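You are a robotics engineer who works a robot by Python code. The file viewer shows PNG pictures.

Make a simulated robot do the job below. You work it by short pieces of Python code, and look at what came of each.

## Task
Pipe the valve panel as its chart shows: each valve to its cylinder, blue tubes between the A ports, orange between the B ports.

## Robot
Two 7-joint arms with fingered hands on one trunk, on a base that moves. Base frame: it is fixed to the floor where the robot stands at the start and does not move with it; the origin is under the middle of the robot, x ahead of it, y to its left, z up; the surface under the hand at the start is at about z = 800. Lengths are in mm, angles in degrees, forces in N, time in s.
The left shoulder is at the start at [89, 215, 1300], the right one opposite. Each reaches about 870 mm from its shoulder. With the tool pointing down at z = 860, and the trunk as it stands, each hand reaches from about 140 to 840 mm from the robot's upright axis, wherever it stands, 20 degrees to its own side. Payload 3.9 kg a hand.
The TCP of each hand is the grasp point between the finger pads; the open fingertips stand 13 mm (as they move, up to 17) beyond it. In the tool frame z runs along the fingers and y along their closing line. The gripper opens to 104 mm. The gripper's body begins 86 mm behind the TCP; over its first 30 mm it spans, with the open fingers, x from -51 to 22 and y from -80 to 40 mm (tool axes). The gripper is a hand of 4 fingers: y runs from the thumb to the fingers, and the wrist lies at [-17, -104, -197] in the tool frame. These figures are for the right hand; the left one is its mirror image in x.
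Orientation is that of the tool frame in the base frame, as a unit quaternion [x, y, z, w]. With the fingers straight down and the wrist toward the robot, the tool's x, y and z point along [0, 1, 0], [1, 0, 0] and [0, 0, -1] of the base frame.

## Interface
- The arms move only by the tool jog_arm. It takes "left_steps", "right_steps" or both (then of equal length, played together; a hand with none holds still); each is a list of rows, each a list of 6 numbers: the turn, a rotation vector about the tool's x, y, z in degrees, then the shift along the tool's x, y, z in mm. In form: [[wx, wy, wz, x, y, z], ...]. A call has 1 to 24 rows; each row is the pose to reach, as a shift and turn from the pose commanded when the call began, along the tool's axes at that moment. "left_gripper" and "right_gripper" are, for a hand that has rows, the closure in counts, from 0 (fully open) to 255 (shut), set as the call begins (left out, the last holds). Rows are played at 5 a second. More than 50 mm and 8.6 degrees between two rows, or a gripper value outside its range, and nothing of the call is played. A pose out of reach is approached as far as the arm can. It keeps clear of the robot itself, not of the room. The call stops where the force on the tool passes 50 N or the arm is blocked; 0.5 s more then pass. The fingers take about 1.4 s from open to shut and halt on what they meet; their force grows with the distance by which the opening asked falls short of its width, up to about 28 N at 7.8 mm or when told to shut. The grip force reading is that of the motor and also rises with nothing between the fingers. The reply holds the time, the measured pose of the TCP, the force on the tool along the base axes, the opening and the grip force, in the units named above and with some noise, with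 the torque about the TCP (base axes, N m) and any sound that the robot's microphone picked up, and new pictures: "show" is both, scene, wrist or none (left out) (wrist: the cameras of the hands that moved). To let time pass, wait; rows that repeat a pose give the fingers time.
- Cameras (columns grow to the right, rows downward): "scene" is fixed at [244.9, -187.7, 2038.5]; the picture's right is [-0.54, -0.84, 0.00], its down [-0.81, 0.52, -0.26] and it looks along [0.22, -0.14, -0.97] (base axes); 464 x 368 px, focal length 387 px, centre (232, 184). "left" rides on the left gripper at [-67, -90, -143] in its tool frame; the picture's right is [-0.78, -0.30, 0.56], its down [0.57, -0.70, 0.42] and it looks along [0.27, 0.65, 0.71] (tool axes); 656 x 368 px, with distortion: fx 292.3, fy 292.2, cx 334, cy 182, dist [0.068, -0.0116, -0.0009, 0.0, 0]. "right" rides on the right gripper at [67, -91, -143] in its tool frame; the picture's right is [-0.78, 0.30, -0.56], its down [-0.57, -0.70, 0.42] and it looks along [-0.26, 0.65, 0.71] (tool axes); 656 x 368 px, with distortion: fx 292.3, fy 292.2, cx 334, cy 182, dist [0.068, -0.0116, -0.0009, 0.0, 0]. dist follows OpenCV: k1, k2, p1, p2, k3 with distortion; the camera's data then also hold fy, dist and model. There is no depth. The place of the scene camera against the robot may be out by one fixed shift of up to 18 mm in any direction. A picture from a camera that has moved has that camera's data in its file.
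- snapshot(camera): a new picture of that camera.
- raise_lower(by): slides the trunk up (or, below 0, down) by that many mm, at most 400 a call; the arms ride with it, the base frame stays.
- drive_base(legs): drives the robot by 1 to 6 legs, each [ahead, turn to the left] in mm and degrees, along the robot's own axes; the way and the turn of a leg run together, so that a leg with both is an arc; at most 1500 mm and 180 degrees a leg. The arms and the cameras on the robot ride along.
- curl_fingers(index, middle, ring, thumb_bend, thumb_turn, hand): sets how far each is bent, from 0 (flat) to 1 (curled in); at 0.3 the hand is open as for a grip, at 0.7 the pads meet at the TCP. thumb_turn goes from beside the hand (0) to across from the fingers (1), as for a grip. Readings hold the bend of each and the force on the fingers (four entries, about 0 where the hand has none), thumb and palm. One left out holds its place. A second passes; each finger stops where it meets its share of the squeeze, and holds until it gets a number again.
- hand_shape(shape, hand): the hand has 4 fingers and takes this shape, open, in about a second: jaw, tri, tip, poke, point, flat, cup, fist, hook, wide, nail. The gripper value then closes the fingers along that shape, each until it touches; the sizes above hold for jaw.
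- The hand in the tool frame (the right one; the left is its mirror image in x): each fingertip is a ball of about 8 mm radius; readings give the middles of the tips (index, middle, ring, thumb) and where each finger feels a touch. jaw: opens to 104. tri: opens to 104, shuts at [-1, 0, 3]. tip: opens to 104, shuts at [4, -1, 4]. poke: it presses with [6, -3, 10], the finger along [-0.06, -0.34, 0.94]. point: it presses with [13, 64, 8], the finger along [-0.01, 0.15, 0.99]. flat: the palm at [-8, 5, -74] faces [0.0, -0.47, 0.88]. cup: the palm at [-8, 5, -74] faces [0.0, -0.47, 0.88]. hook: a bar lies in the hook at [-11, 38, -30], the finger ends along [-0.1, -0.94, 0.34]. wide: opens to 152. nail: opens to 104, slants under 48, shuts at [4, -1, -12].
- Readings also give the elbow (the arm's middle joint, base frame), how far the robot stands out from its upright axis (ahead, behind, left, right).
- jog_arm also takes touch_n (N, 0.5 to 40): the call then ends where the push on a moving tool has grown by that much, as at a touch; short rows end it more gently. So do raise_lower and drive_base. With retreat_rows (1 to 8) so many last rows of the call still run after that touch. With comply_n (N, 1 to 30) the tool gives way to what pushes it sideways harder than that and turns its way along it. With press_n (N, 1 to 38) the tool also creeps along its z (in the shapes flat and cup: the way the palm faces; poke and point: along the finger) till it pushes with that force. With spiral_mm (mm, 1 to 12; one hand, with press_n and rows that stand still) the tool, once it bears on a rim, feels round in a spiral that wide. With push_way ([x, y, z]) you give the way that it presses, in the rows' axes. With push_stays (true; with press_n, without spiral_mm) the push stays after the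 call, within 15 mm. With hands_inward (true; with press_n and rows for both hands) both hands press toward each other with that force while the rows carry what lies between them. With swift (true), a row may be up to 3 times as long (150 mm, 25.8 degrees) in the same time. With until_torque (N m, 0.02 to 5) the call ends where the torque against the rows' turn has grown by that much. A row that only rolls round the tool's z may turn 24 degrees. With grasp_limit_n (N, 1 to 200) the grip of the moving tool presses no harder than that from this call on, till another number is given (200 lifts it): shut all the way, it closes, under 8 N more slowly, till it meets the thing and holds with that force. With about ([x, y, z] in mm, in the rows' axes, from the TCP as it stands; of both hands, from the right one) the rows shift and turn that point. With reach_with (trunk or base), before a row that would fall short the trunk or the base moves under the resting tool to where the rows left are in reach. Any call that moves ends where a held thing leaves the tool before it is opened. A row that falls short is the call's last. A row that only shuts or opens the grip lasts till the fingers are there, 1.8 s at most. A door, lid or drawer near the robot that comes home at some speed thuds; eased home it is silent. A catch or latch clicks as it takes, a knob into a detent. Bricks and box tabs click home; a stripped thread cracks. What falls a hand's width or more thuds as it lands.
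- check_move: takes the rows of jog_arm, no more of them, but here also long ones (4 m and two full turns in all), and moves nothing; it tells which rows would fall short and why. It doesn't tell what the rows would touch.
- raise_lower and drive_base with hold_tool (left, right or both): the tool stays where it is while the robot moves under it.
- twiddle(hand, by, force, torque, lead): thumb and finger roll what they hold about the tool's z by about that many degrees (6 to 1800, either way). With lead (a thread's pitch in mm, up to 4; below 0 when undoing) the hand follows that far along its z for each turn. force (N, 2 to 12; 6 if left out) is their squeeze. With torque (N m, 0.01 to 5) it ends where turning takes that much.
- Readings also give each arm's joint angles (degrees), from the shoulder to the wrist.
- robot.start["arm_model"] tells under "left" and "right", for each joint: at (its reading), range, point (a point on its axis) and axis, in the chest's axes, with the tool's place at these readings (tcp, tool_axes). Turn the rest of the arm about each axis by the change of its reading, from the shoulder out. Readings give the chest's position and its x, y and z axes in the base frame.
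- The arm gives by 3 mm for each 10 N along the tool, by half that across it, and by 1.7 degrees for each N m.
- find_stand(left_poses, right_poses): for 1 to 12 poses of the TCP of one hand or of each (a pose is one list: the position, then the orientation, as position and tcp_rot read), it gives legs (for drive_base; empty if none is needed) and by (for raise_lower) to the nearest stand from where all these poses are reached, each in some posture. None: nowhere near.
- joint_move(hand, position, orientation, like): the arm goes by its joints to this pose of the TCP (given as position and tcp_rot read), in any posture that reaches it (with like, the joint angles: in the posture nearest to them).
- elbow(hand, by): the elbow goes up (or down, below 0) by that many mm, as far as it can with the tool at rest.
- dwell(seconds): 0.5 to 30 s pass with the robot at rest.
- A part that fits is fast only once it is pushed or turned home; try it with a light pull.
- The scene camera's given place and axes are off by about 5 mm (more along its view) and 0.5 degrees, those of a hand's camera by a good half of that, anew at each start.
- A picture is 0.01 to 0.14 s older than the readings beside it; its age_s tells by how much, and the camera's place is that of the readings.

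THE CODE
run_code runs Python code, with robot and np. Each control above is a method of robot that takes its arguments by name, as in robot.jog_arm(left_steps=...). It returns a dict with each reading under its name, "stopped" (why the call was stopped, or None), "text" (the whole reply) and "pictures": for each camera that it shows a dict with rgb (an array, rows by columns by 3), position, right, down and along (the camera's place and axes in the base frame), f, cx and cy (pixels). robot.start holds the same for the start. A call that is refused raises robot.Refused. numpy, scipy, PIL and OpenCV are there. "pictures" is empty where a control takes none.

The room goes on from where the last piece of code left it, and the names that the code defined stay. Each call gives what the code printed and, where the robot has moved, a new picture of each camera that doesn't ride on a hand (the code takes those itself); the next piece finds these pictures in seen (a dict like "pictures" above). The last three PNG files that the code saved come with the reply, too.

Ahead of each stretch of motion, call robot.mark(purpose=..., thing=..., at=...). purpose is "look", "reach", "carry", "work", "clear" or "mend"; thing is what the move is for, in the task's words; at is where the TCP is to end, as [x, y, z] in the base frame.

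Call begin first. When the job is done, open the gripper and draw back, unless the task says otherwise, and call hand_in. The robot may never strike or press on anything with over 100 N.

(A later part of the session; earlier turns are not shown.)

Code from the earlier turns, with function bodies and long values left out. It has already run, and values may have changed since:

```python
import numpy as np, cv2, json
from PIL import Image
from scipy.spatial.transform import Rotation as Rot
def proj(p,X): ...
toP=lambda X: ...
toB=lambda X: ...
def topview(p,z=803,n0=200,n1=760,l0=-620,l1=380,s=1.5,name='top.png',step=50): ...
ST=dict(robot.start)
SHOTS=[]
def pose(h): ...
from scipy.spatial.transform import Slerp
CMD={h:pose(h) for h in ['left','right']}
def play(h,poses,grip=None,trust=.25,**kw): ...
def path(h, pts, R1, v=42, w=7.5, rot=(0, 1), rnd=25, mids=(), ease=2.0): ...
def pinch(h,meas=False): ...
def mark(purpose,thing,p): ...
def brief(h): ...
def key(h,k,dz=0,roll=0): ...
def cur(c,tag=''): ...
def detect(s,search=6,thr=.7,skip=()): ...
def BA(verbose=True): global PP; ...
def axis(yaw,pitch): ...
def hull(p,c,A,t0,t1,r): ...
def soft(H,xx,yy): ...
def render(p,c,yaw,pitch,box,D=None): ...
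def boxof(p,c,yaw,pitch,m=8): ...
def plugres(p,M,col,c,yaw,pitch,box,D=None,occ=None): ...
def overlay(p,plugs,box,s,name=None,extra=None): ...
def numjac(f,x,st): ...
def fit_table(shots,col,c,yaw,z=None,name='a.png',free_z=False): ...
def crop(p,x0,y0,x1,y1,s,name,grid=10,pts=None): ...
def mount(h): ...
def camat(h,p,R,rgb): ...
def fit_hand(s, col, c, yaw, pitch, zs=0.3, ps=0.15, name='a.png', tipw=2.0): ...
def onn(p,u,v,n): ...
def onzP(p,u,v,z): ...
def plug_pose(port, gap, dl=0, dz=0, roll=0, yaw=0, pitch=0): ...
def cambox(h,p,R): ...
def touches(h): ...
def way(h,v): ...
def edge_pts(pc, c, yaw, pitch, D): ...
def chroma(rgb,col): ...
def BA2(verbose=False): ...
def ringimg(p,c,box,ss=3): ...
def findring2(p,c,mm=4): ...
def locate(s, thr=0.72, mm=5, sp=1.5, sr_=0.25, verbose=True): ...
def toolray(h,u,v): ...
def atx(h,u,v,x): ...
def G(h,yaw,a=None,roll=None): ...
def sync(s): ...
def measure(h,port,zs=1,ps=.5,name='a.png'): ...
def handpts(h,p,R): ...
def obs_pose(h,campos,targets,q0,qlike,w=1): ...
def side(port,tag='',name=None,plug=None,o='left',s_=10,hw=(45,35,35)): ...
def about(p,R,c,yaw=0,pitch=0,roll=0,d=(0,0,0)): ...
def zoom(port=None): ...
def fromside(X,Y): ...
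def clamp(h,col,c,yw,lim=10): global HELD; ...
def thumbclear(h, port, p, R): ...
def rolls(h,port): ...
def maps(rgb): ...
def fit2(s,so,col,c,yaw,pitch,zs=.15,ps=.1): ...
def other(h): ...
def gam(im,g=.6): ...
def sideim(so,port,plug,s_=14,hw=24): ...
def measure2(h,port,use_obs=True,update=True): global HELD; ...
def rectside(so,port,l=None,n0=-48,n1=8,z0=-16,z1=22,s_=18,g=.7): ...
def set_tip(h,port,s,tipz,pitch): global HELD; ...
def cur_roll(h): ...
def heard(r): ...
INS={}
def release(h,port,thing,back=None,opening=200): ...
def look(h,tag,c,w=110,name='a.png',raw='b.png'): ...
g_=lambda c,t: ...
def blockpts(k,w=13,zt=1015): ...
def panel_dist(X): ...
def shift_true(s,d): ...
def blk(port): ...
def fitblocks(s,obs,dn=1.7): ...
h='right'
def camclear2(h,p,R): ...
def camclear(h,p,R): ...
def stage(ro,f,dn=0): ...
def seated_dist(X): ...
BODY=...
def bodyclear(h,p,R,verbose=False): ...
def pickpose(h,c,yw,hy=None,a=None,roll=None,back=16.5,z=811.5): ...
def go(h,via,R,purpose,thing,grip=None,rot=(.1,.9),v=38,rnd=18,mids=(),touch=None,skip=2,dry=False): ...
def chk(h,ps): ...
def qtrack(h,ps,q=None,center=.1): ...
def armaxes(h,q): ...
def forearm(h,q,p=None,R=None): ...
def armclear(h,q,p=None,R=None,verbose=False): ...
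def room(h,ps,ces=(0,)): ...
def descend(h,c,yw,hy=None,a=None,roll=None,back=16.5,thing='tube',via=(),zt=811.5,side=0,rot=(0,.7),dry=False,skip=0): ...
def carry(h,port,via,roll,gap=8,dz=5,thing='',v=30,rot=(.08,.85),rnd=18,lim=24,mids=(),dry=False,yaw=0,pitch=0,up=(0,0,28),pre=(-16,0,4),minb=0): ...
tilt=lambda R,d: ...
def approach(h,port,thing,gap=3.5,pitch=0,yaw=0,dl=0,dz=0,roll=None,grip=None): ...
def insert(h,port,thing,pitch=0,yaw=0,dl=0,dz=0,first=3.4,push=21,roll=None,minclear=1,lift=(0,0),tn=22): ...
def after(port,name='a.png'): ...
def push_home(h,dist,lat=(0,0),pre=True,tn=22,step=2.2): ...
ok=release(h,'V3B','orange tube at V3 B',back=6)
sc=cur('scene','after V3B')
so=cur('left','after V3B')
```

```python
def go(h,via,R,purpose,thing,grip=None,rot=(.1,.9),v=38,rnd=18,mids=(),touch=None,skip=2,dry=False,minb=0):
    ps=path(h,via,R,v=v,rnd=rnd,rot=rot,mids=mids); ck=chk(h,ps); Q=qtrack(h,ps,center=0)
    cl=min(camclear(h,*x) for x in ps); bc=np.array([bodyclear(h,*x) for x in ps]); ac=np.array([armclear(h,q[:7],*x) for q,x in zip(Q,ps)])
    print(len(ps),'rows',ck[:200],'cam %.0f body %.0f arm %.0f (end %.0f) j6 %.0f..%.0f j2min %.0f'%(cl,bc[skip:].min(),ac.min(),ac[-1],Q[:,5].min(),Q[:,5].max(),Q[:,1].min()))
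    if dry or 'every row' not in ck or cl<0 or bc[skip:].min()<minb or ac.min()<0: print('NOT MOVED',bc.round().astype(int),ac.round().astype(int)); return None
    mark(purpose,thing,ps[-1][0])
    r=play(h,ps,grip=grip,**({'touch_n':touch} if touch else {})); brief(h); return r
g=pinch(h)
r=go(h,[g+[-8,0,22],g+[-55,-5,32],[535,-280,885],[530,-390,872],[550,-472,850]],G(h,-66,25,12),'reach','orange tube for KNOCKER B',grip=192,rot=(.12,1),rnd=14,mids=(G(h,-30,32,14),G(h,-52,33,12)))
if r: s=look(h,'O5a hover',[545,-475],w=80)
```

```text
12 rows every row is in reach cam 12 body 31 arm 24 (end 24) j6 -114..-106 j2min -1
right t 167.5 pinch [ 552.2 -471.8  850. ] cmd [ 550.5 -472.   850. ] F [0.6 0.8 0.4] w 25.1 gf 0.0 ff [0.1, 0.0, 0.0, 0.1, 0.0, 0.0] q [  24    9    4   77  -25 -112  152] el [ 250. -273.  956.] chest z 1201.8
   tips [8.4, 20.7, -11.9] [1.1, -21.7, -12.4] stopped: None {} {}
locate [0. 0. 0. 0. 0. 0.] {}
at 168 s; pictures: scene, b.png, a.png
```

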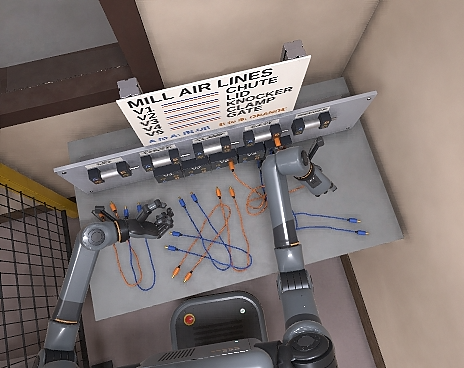

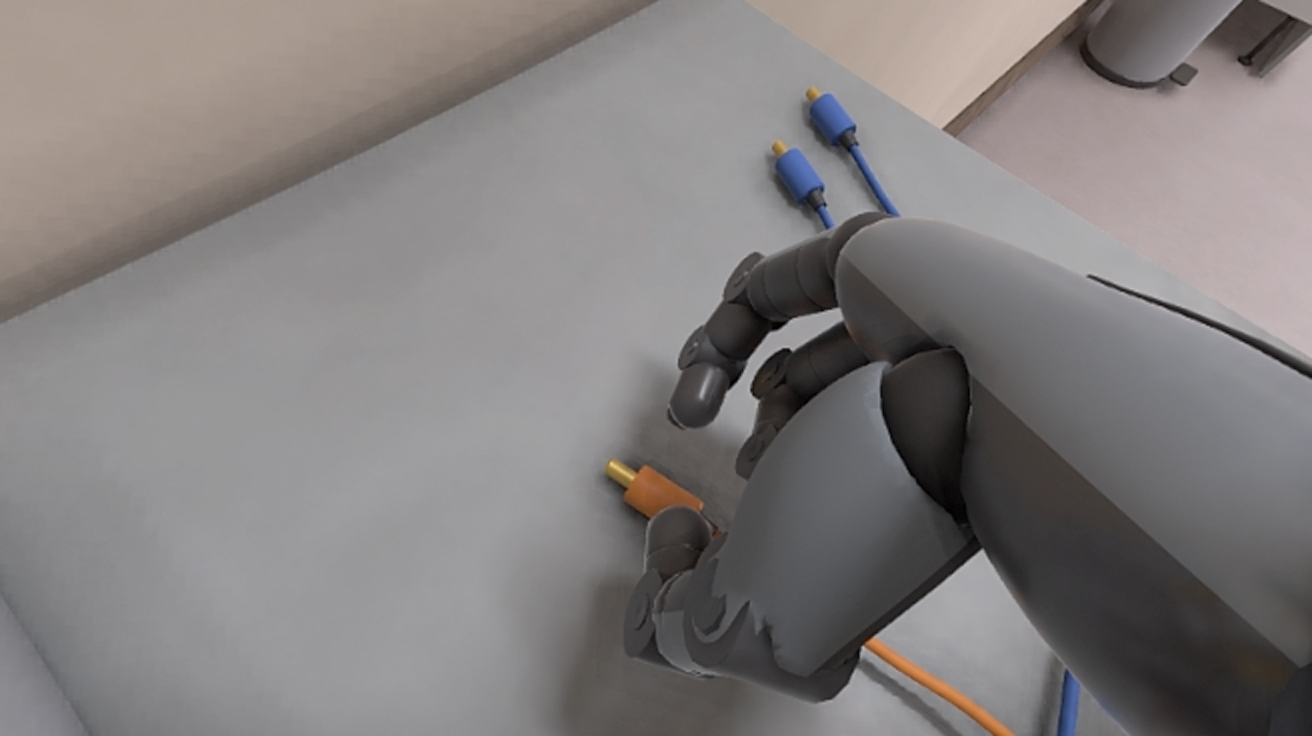

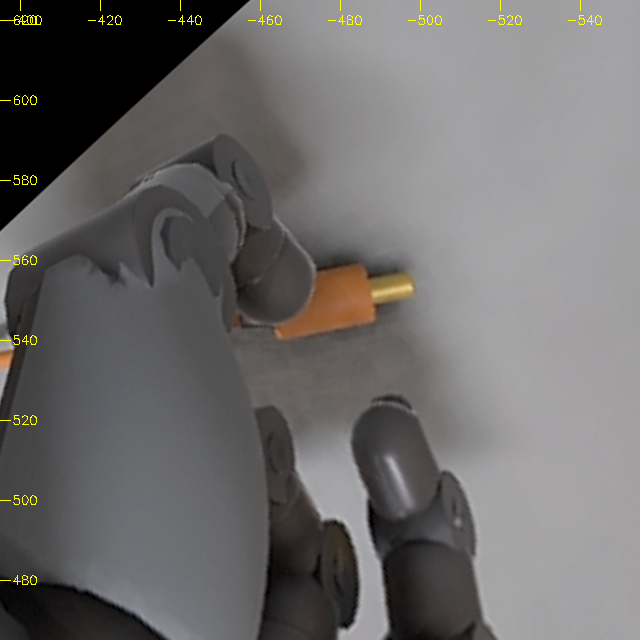

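```python
ca,ya=fit_table([s],'O',[552,-487.5],-80); print(ca,ya)
for hy in(-74,-78,-82):
    for a,ro in((24,13),(28,13)):
        print(hy,a,ro,end=' '); descend(h,ca+[1.7,0,0],ya,hy=hy,a=a,roll=ro,back=15,dry=True)
```

```text
[ 552.39 -487.39  807.7 ] -76.68548440770896
-74 24 13 every row is in reach arm [21 10  5  5  6  6  7  7] body [27, 17, 10, 9, 8, 7, 7, 6]
NOT MOVED
-74 28 13 every row is in reach arm [21 14  9  9  9  9  9  9] body [26, 14, 6, 5, 4, 4, 4, 4]
NOT MOVED
-78 24 13 every row is in reach arm [20 12  1 -3 -3 -2 -2 -1 -1] body [27, 19, 10, 5, 3, 2, 2, 1, 1]
NOT MOVED
-78 28 13 every row is in reach arm [21 13  5  1  1  1  1  1  1] body [27, 17, 5, -1, -2, -3, -3, -3, -4]
NOT MOVED
-82 24 13 every row is in reach arm [ 20   9  -4 -11 -11 -10 -10  -9  -9] body [27, 18, 8, 1, 0, -2, -2, -3, -3]
NOT MOVED
-82 28 13 every row is in reach arm [20 11 -1 -7 -7 -7 -7 -7 -7] body [26, 15, 2, -7, -8, -9, -10, -10, -10]
NOT MOVED
at 168 s; pictures: scene, a.png
```

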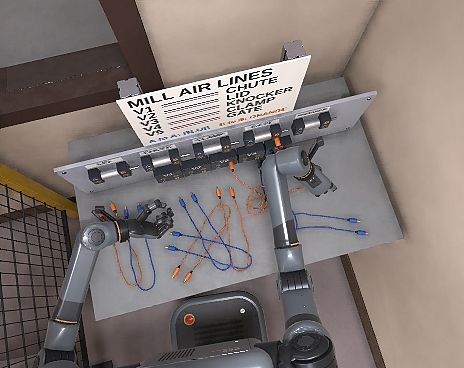

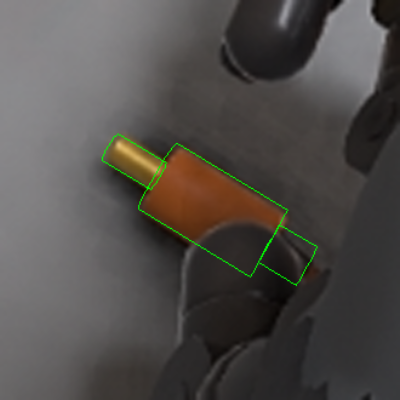

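```python
ok=descend(h,ca,-79,hy=-75,a=26,roll=12.5,back=15.5,thing='orange tube for KNOCKER B')
if ok:
    s=cur(h,'down'); Image.fromarray(gam(crop(s['p'],270,170,420,300,6,None))).save('b.png')
```

```text
every row is in reach arm [20 11  6  6  6  6  6  6] body [26, 14, 5, 4, 3, 3, 3, 2]
STOP/short: stopped in row 4 (right hand): the force on the tool changed by as much as was asked; the commanded pose now lies on the row's line, as far along as the tool got [ 1.6 -0.7  3.7]
right t 170.0 pinch [ 551.  -472.8  812.7] cmd [ 551.  -472.8  812.7] F [-0.5 -0.1  1.8] w 25.2 gf 0.2 ff [1.6, 0.0, 0.1, 0.0, 0.0, 0.1] q [  27    7    7   68  -26 -109  163] el [ 259. -265.  961.] chest z 1201.8
   tips [9.0, 19.2, -11.5] [1.1, -21.7, -12.4] stopped: stopped in row 4 (right hand): the force on the tool changed by as much as was asked; the commanded pose now lies on the row's line, as far along as the tool got {'stopped in row 4 (right hand)': "the force on the tool changed by as much as was asked; the commanded pose now lies on the row's line, as far along as the tool got"} {'right_touch': [[6.0, 22.6, -5.3], None, None, None]}
at 170 s; pictures: scene, b.png
```

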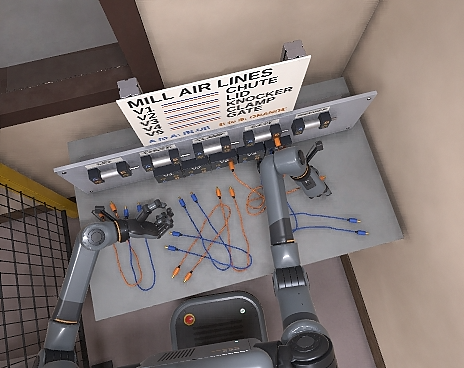

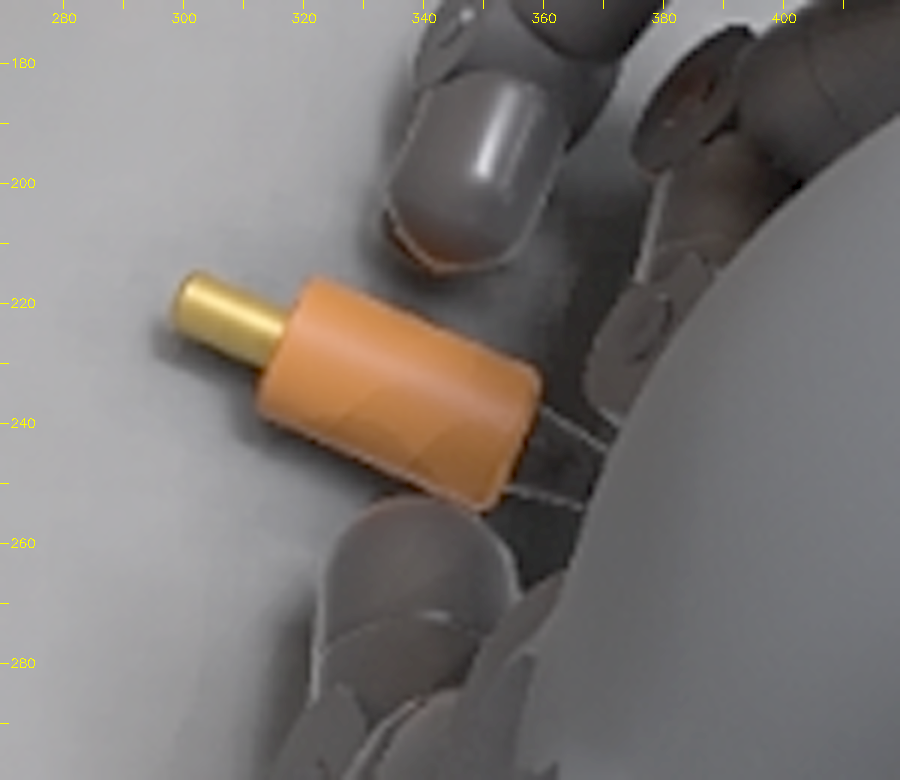

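```python
s=clamp(h,'O',None,None); rolls(h,'KNOCKERB')
```

```text
right t 171.9 pinch [ 551.3 -472.   811.4] cmd [ 551.3 -472.   811.4] F [0.9 0.2 1.7] w 6.8 gf 10.0 ff [7.7, 0.0, 0.0, 0.1, 8.5, 0.1] q [  27    7    7   67  -26 -109  163] el [ 257. -266.  960.] chest z 1201.8
   tips [8.2, 8.2, -12.3] [-0.7, -14.8, -14.9] stopped: None {} {'right_touch': [[8.2, 2.8, -8.1], None, None, [1.5, -8.4, -8.8]]}
locate [0. 0. 0. 0. 0. 0.] {}
held: pinch z 811.4 c [14.53 -5.89 -3.19] d [ 0.85 -0.22  0.47] pinch in plug axes [-14.19  -1.66   3.73]
-20 cam 24 knuckles 83.0 | -15 cam 24 knuckles 87.0 | -10 cam 25 knuckles 91.3 | -5 cam 28 knuckles 96.0 | 0 cam 35 knuckles 98.4 | 5 cam 47 knuckles 99.0 | 10 cam 61 knuckles 99.0 | 15 cam 77 knuckles 99.0 | 20 cam 93 knuckles 99.0 | 25 cam 100 knuckles 99.0 | 30 cam 97 knuckles 99.0 | 35 cam 92 knuckles 99.0 |
at 172 s; pictures: scene, a.png
```

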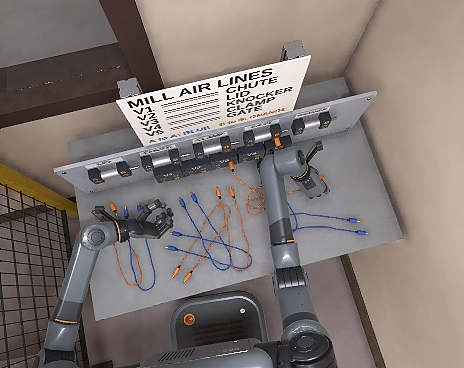

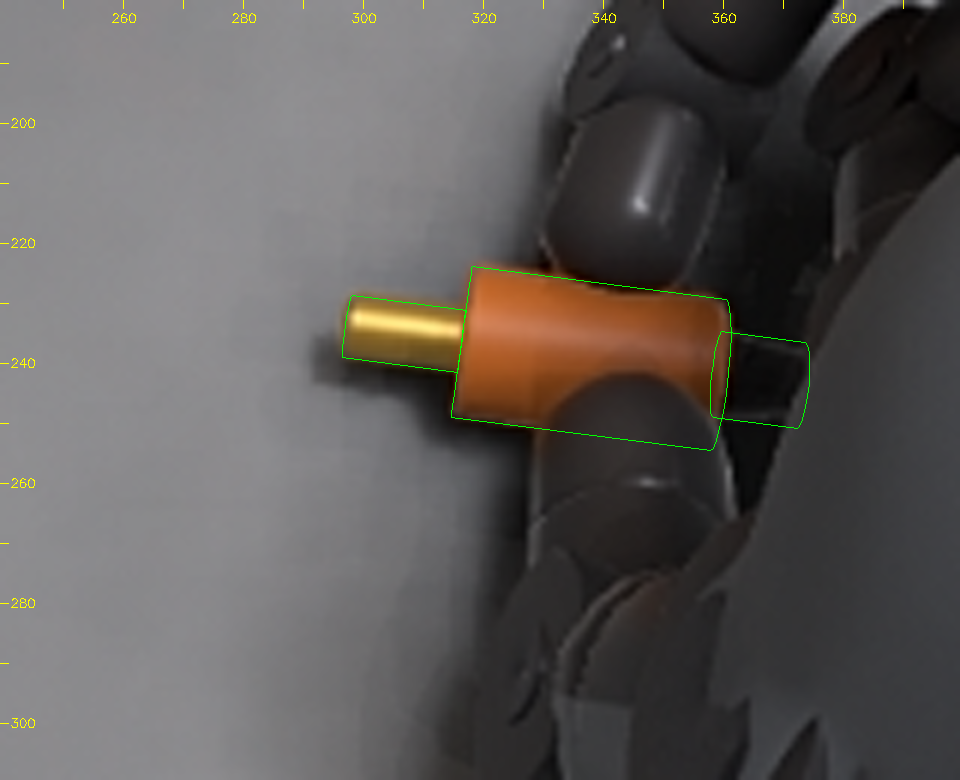

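```python
R0=CMD[h][1]; _,RR=plug_pose('KNOCKERB',24,dz=14,roll=14); Rm_=Slerp([0,1],Rot.from_matrix([R0,RR]))([.3,.6]).as_matrix()
r=carry(h,'KNOCKERB',[[545,-495,880],[572,-498,955]],roll=14,gap=24,dz=14,thing='orange tube to KNOCKER B',rot=(0,.85),up=(-6,-4,24),mids=(tilt(Rm_[0],9),tilt(Rm_[1],7)),pre=(-14,0,-6))
if r: s,c,y,pi=measure2(h,'KNOCKERB'); so=SHOTS[-1]; Image.fromarray(rectside(so,'KNOCKERB',n0=-64,n1=8,z0=-14,z1=32,s_=14)).save('b.png'); Image.fromarray(gam(cv2.resize(s['p']['rgb'],None,fx=2,fy=2,interpolation=cv2.INTER_CUBIC),.75)).save('c.png')
```

```text
14 rows every row is in reach cam 37 arm 5 body 2
right t 175.1 pinch [ 617.2 -494.3  993. ] cmd [ 616.6 -492.7  994.4] F [ 0.8 -0.5 -0.6] w 4.3 gf 10.5 ff [10.5, 0.1, 0.0, 0.1, 9.8, 0.0] q [  30   24   11   93    6 -109  102] el [ 266. -346.  994.] chest z 1202.7
   tips [8.0, 7.4, -10.4] [-0.2, -13.5, -12.7] stopped: None {} {'right_touch': [[6.0, 3.0, -7.3], None, None, [2.1, -9.7, -8.2]]}
locate [-0.68  0.5  -0.16  0.    0.    0.01] {'KNOCKERB': (0.79, [-0.0, -0.0])}
obs [-0.51 -1.01  0.75  0.15 -0.07 -0.26] 8
slip [ 0.29 -0.46  1.59] -3.6 0.5 | yaw -3.6 pitch 0.5 tip-port [-24.4   -0.64  15.52]
at 175 s; pictures: scene, a.png, b.png, c.png
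```

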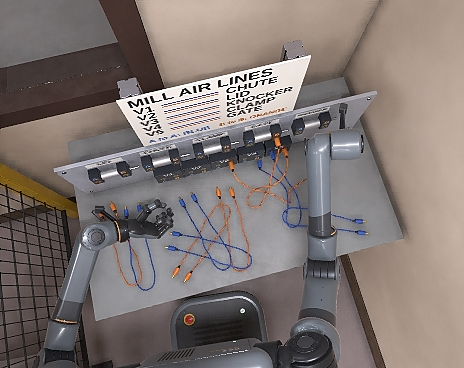

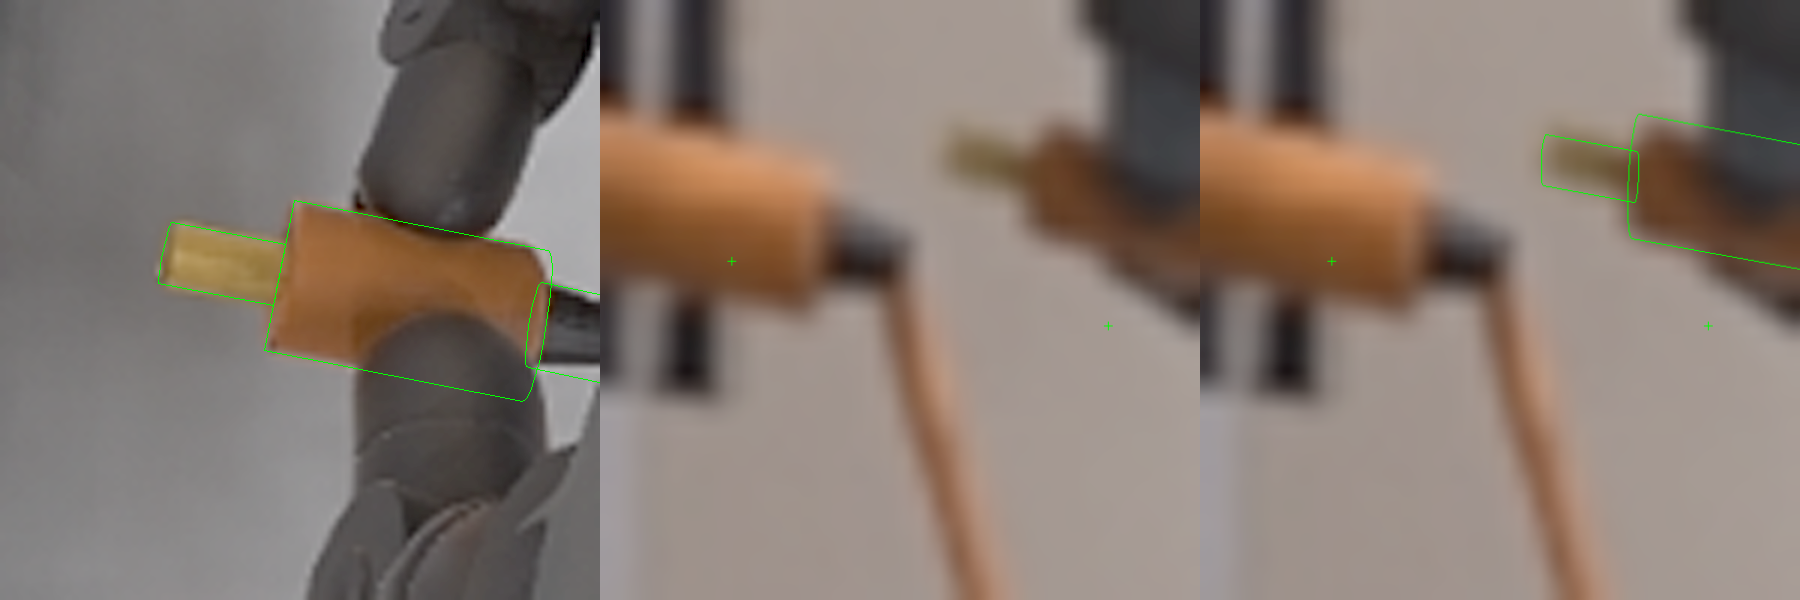

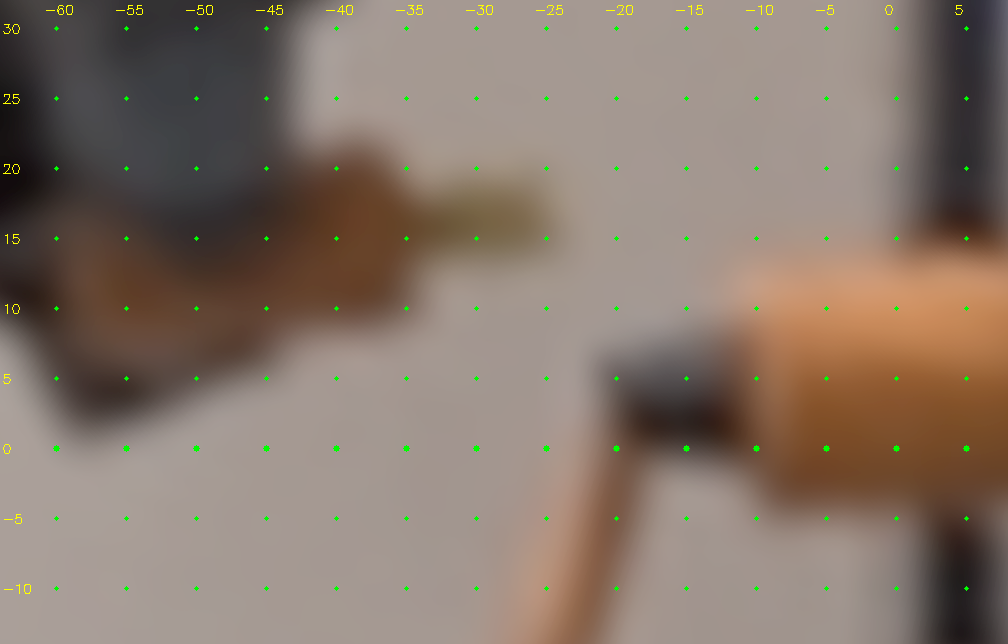

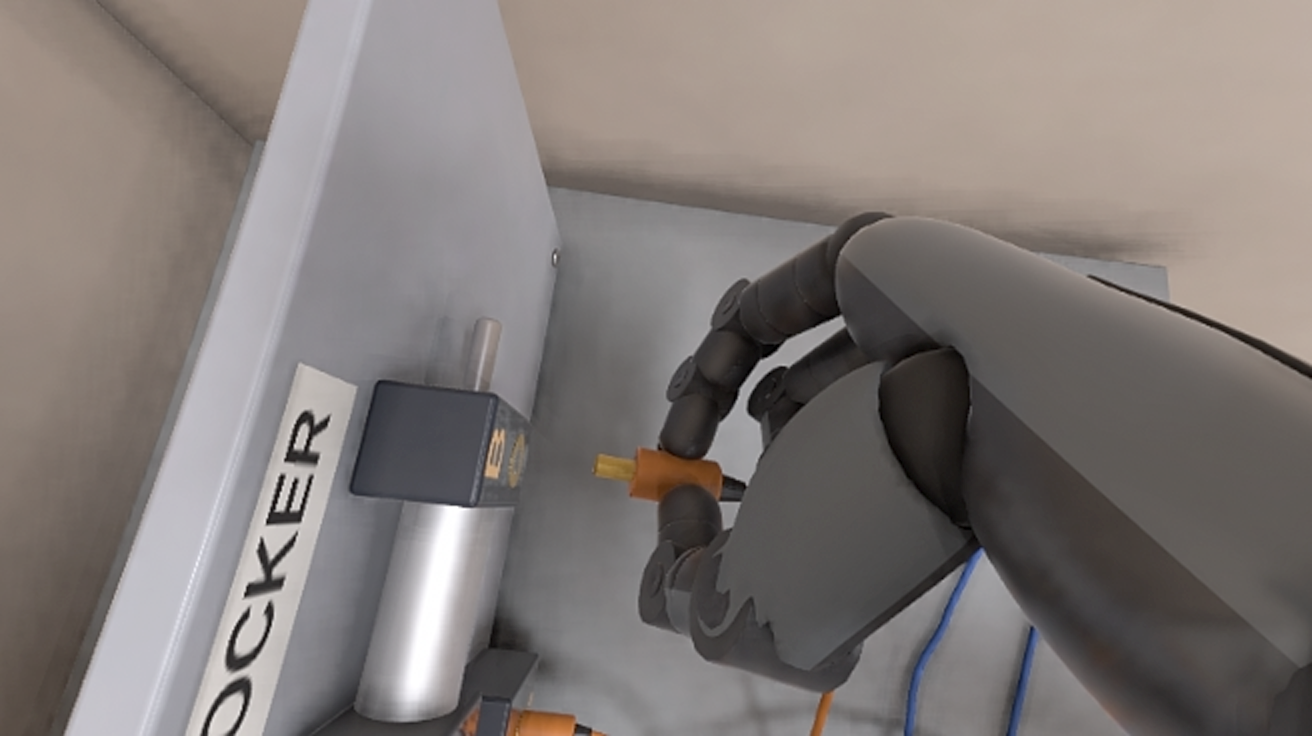

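```python
set_tip(h,'KNOCKERB',s,16.3,6.3)
r=approach(h,'KNOCKERB','orange tube to KNOCKER B',gap=5,pitch=0,yaw=-1,grip=26)
s,c,y,pi=measure2(h,'KNOCKERB',use_obs=False,update=False)
Image.fromarray(gam(crop(s['p'],230,180,380,290,7,None,pts=proj(s['pk'],toB(np.array(blockpts('KNOCKERB'))+[[1.7,0,0],[1.7,0,0],[0,0,0],[0,0,0]]))))).save('b.png')
```

```text
tip-port [-24.34  -0.51  16.3 ] yaw -2.5 pitch 6.3 pinch in plug axes [-14.2  -1.7   4.1] d [ 0.9  -0.23  0.36]
right t 176.6 pinch [ 635.  -493.4  980.8] cmd [ 635.5 -492.2  980.7] F [ 0.1 -0.4 -0.4] w 4.4 gf 11.6 ff [10.9, 0.0, 0.1, 0.1, 10.5, 0.0] q [  35   26    8   83    6 -109  100] el [ 286. -353. 1012.] chest z 1202.7
   tips [6.5, 7.9, -12.0] [-0.2, -13.5, -12.7] stopped: None {} {'right_touch': [[4.6, 2.1, -7.4], None, None, [2.5, -8.4, -7.8]]}
locate [0. 0. 0. 0. 0. 0.] {}
slip [ 0.03 -0.66 -0.  ] -2.5 -0.0 | yaw -3.5 pitch -0.0 tip-port [-4.99 -1.05 -0.  ]
at 177 s; pictures: scene, a.png, b.png
```

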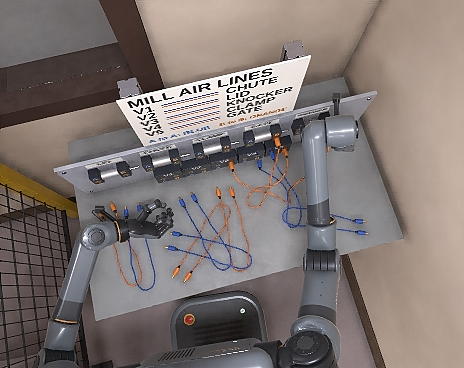

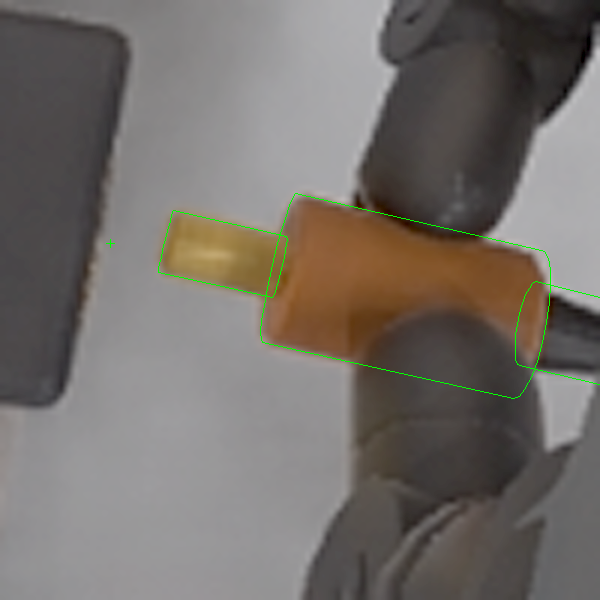

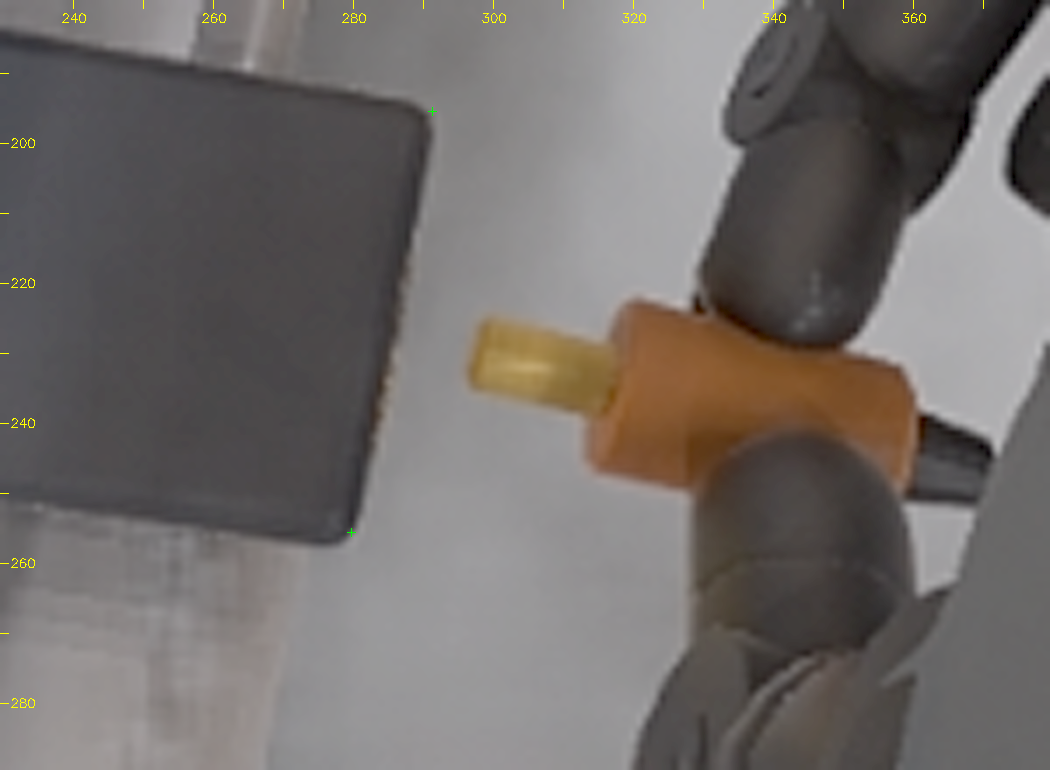

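```python
set_tip(h,'KNOCKERB',s,0,0)
res=insert(h,'KNOCKERB','orange tube into KNOCKER B',pitch=0,yaw=-1.2,first=1.7,push=20.5)
s,so=after('KNOCKERB')
```

```text
tip-port [-4.99 -1.05 -0.  ] yaw -3.5 pitch -0.0 pinch in plug axes [-14.1  -1.6   4. ] d [ 0.92 -0.19  0.35]
cam clear at end 66.8 knuckles 99
F at 1.7 [ 0.5  1.  -0.3]
right t 179.7 pinch [ 656.1 -494.9  980. ] cmd [ 661.1 -492.2  980.7] F [-12.5   1.7  -1.2] w 4.1 gf 26.3 ff [23.5, 0.0, 0.0, 0.0, 24.9, 0.0] q [  39   26    7   76    7 -106   99] el [ 302. -351. 1026.] chest z 1201.5
   tips [6.5, 7.9, -12.0] [-2.6, -13.2, -13.8] stopped: None {'heard': 'snap'} {'right_touch': [[3.2, 3.2, -6.6], None, None, [0.8, -7.6, -7.9]]}
HEARD snap depth [15.4 -2.7 -0.8]
at 180 s; pictures: scene, a.png
```

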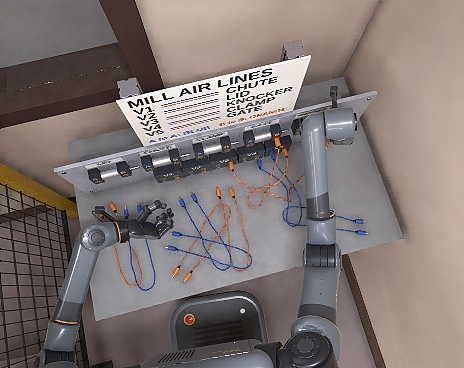

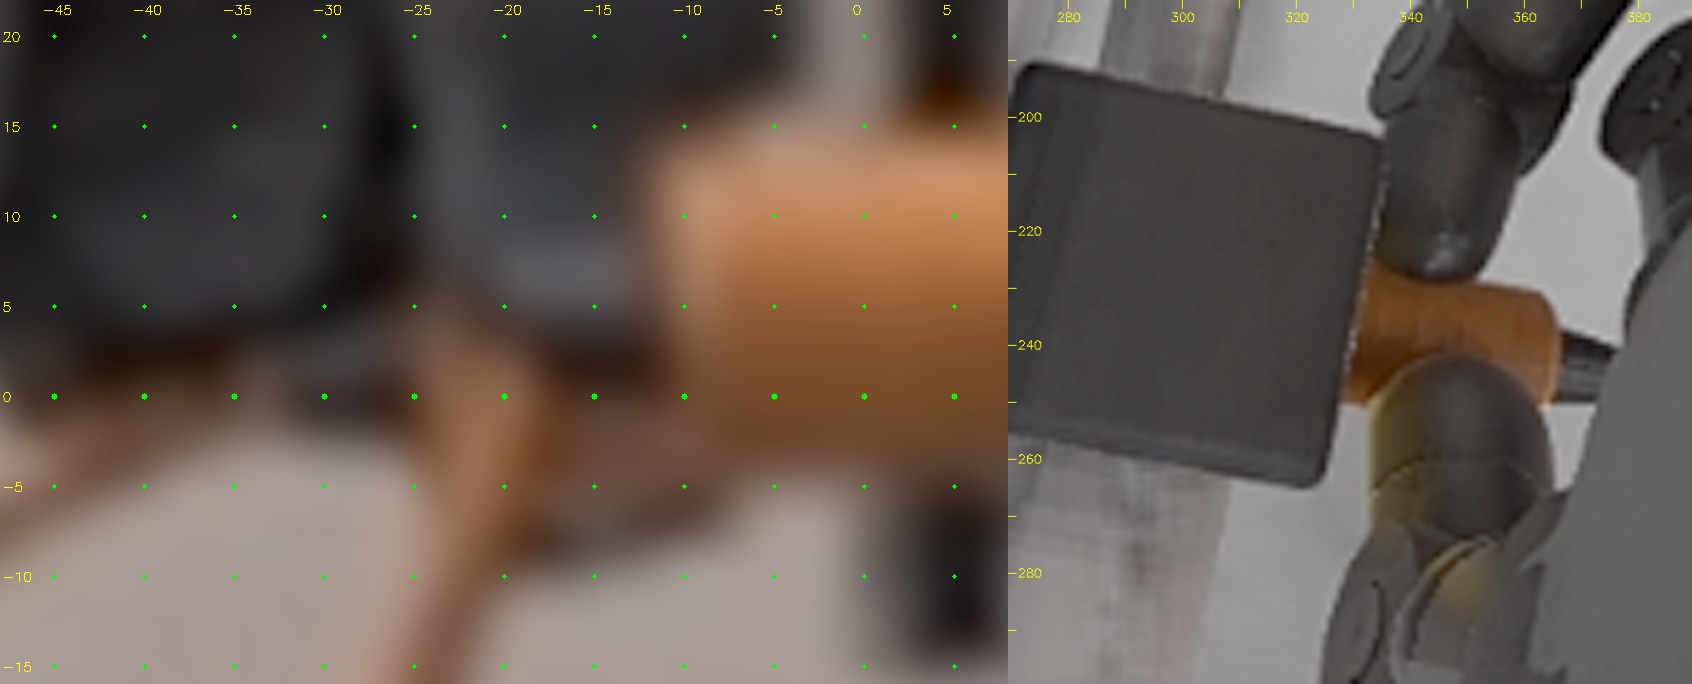

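```python
ok=release(h,'KNOCKERB','orange tube at KNOCKER B',back=5.5); print(ok)
def survey(l0=-640,l1=-40,n0=280,n1=720,o='left'):
    sc=cur('scene','survey')
    Image.fromarray(gam(topview(sc['p'],z=805,l0=l0,l1=l1,n0=n0,n1=n1,s=2.2,name=None,step=50),.8)).save('a.png')
    if o:
        so=cur(o,'survey'); locate(so,thr=.75,verbose=False); Image.fromarray(cv2.resize(gam(so['p']['rgb'])[::-1,::-1][20:260,130:460],None,fx=4,fy=4,interpolation=cv2.INTER_CUBIC)).save('b.png'); return sc,so
    return sc
sc,so=survey()
```

```text
right t 181.0 pinch [ 655.1 -493.9  978. ] cmd [ 652.6 -492.2  980.7] F [ 4.  -1.6 -1. ] w 3.8 gf 26.2 ff [25.4, 0.1, 0.1, 0.0, 24.4, 0.0] q [  38   26    7   78    7 -107   99] el [ 297. -353. 1023.] chest z 1202.2
   tips [6.5, 7.9, -12.0] [-0.9, -12.6, -12.4] stopped: None {} {'right_touch': [[7.3, 2.7, -7.9], None, None, [1.8, -7.8, -7.3]]}
PULL [ 4.  -1.6 -1. ]
True
at 182 s; pictures: scene, a.png, b.png
```

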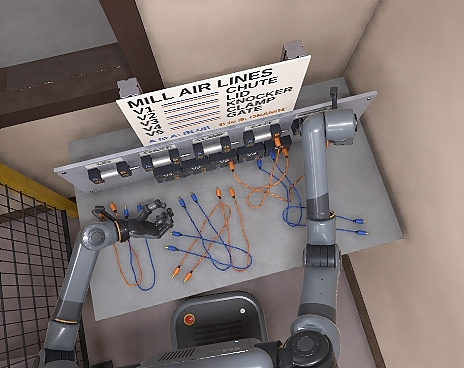

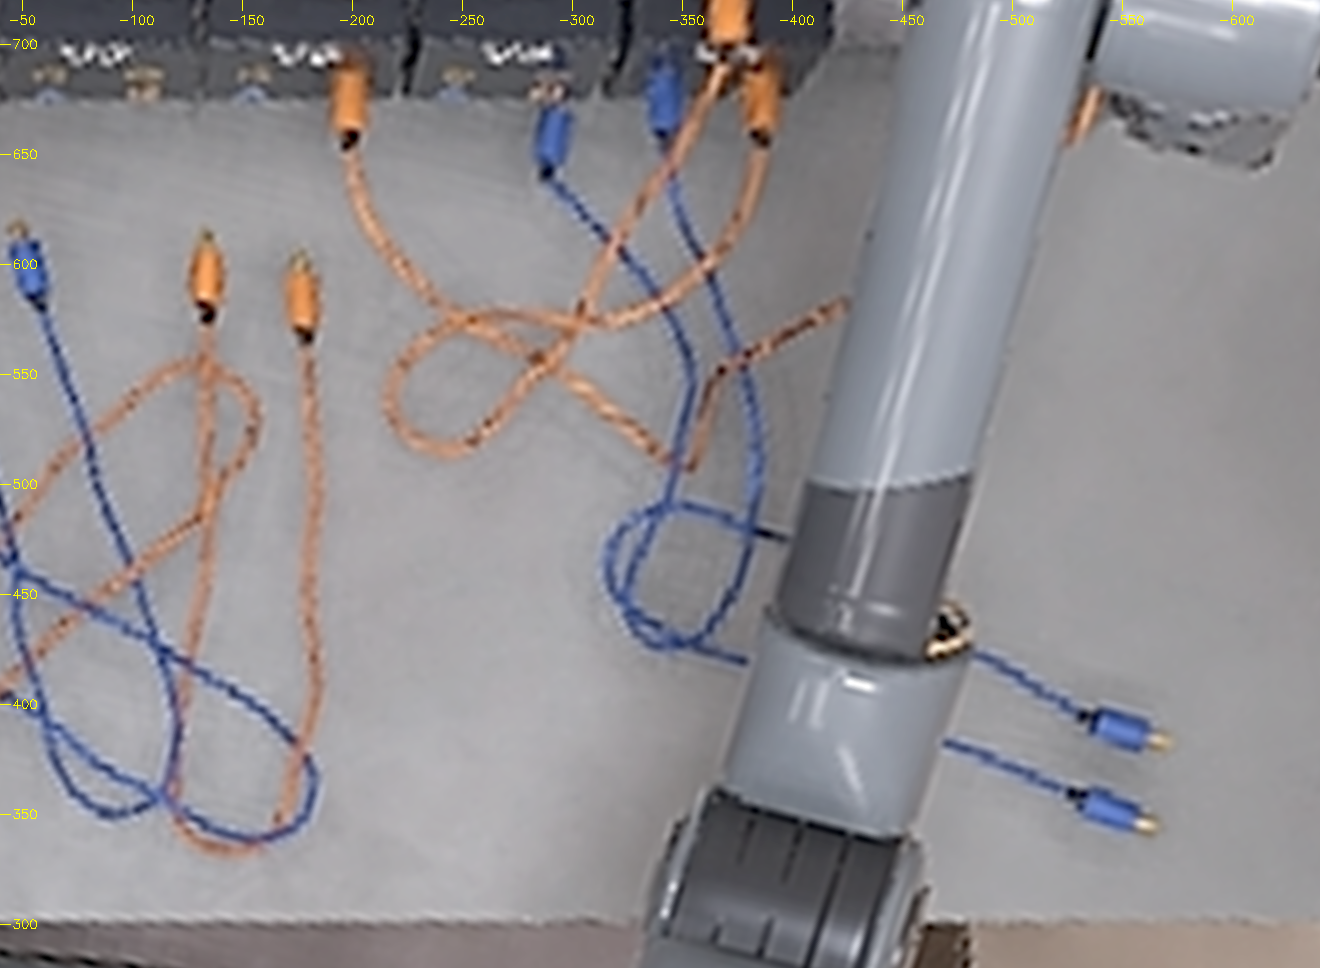

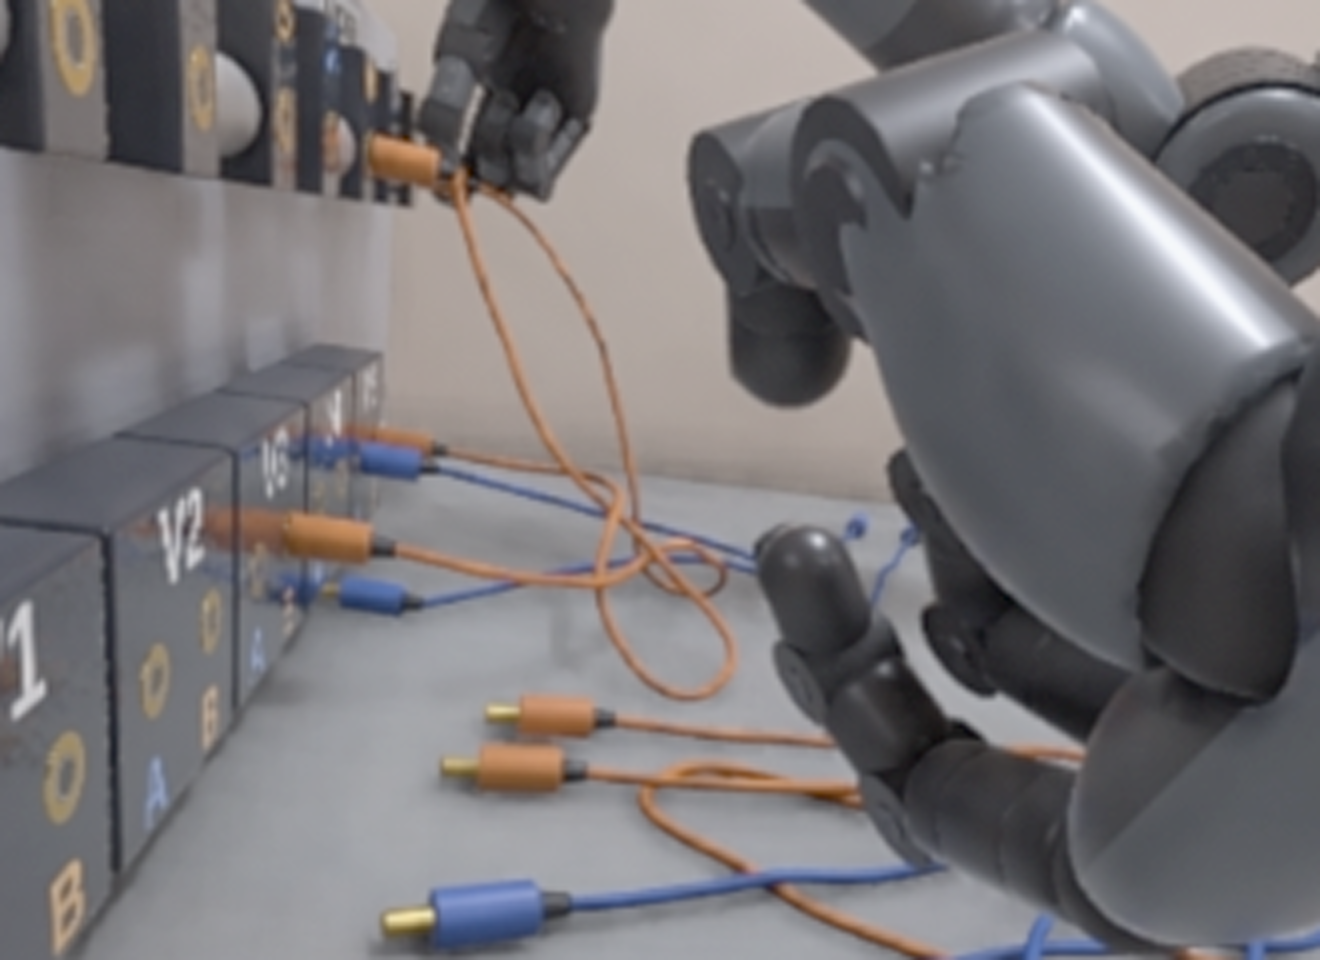

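```python
g=pinch(h)
r=go(h,[g+[-14,-4,22],[595,-440,1010],[590,-300,1000],[608,-235,950],[622,-250,895],[628,-280,868]],G(h,-8,27,11),'reach','blue tube for GATE A',grip=198,rot=(.05,.8),rnd=14,mids=(G(h,-12,31,26),))
if r: s=look(h,'B4a hover',[630,-297],w=70)
```

```text
13 rows every row is in reach cam 27 body 19 arm 61 (end 61) j6 -114..-98 j2min 4
right t 185.2 pinch [ 628.2 -280.6  867.3] cmd [ 628.  -280.1  867.8] F [-1.  -0.6  1.2] w 23.4 gf 0.2 ff [0.0, 0.1, 0.0, 0.1, 0.0, 0.0] q [ 18  12 -23  94 -17 -99 126] el [ 214. -276.  941.] chest z 1201.5
   tips [9.2, 18.3, -11.7] [0.7, -20.9, -12.8] stopped: None {} {}
locate [-0.2   0.43 -1.77 -0.14  0.01  0.01] {'GATEA': (0.96, [0.0, -0.1]), 'V4A': (0.76, [-0.0, 0.1])}
at 185 s; pictures: scene, b.png, a.png
```

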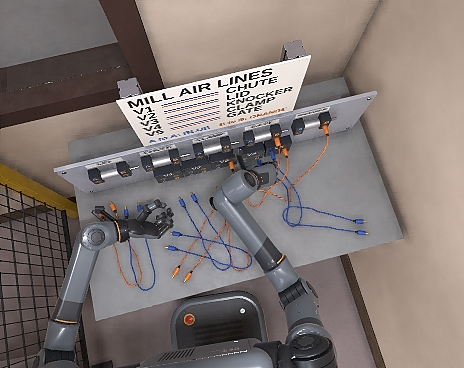

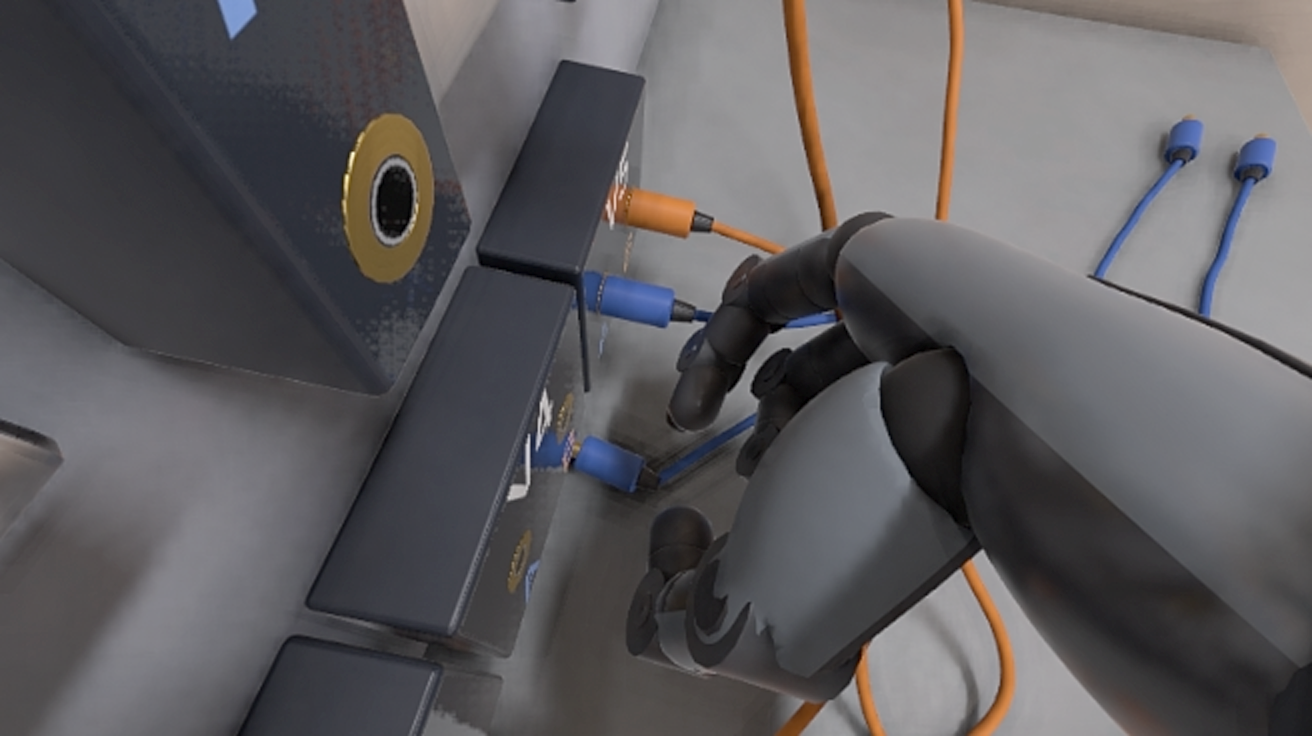

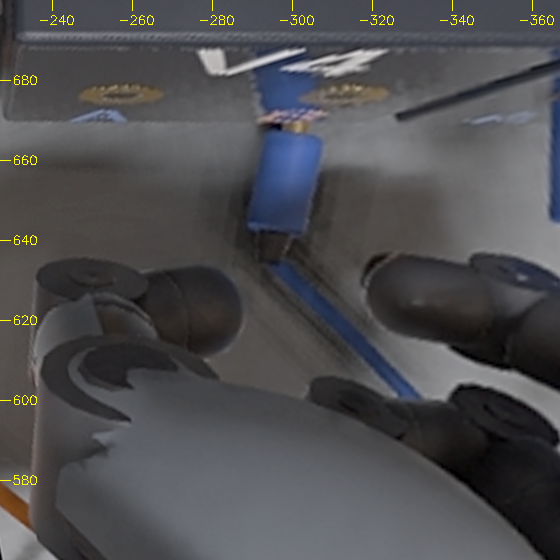

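```python
sync(s); cb,yb=fit_table([s],'B',[666,-301],-12); print(cb,yb)
res=[]
for back in(17,19):
  for hy in(-28,-22,-16,-10,-4):
    for a in(26,29,32):
        for ro in(0,4,8,12,16):
            p_,R_=pickpose(h,cb,yb,hy=hy,a=a,roll=ro,back=back); X=p_+BODY[:,:3]@R_.T
            res.append((min(bodyclear(h,p_,R_),camclear(h,p_,R_),(X[:,2]-BODY[:,3]-800.6).min()+3),back,hy,a,ro,bodyclear(h,p_,R_),camclear(h,p_,R_),(X[:,2]-BODY[:,3]-800.6).min()))
res.sort(reverse=True); print(np.array(res[:14]).round(1))
```

```text
[ 665.64 -300.14  807.7 ] -12.917181949876133
[[  3.6  19.  -22.   26.    8.    6.3   4.1   0.6]
 [  3.6  17.  -22.   26.    8.    4.3   4.4   0.6]
 [  1.9  17.  -16.   26.    8.    1.9   2.1   0.6]
 [  1.7  19.  -16.   26.    8.    3.5   1.7   0.6]
 [  1.4  19.  -10.   29.    8.    2.1   8.1  -1.6]
 [  1.4  19.  -22.   29.    8.    6.5   1.4  -1.6]
 [  1.4  19.  -28.   29.    8.    3.5   2.3  -1.6]
 [  1.4  17.  -22.   29.    8.    4.6   1.9  -1.6]
 [  1.4  17.  -28.   29.    8.    1.6   2.8  -1.6]
 [  1.2  19.  -10.   32.    4.    1.5  11.5  -1.8]
 [  1.2  19.  -16.   32.    4.    5.5   2.5  -1.8]
 [  1.   19.  -28.   26.    8.    3.3   1.    0.6]
 [  0.9  17.  -10.   29.    8.    0.9   6.2  -1.6]
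 [  0.8  19.   -4.   26.   12.    0.8   3.9  -1.5]]
at 185 s; pictures: a.png
```

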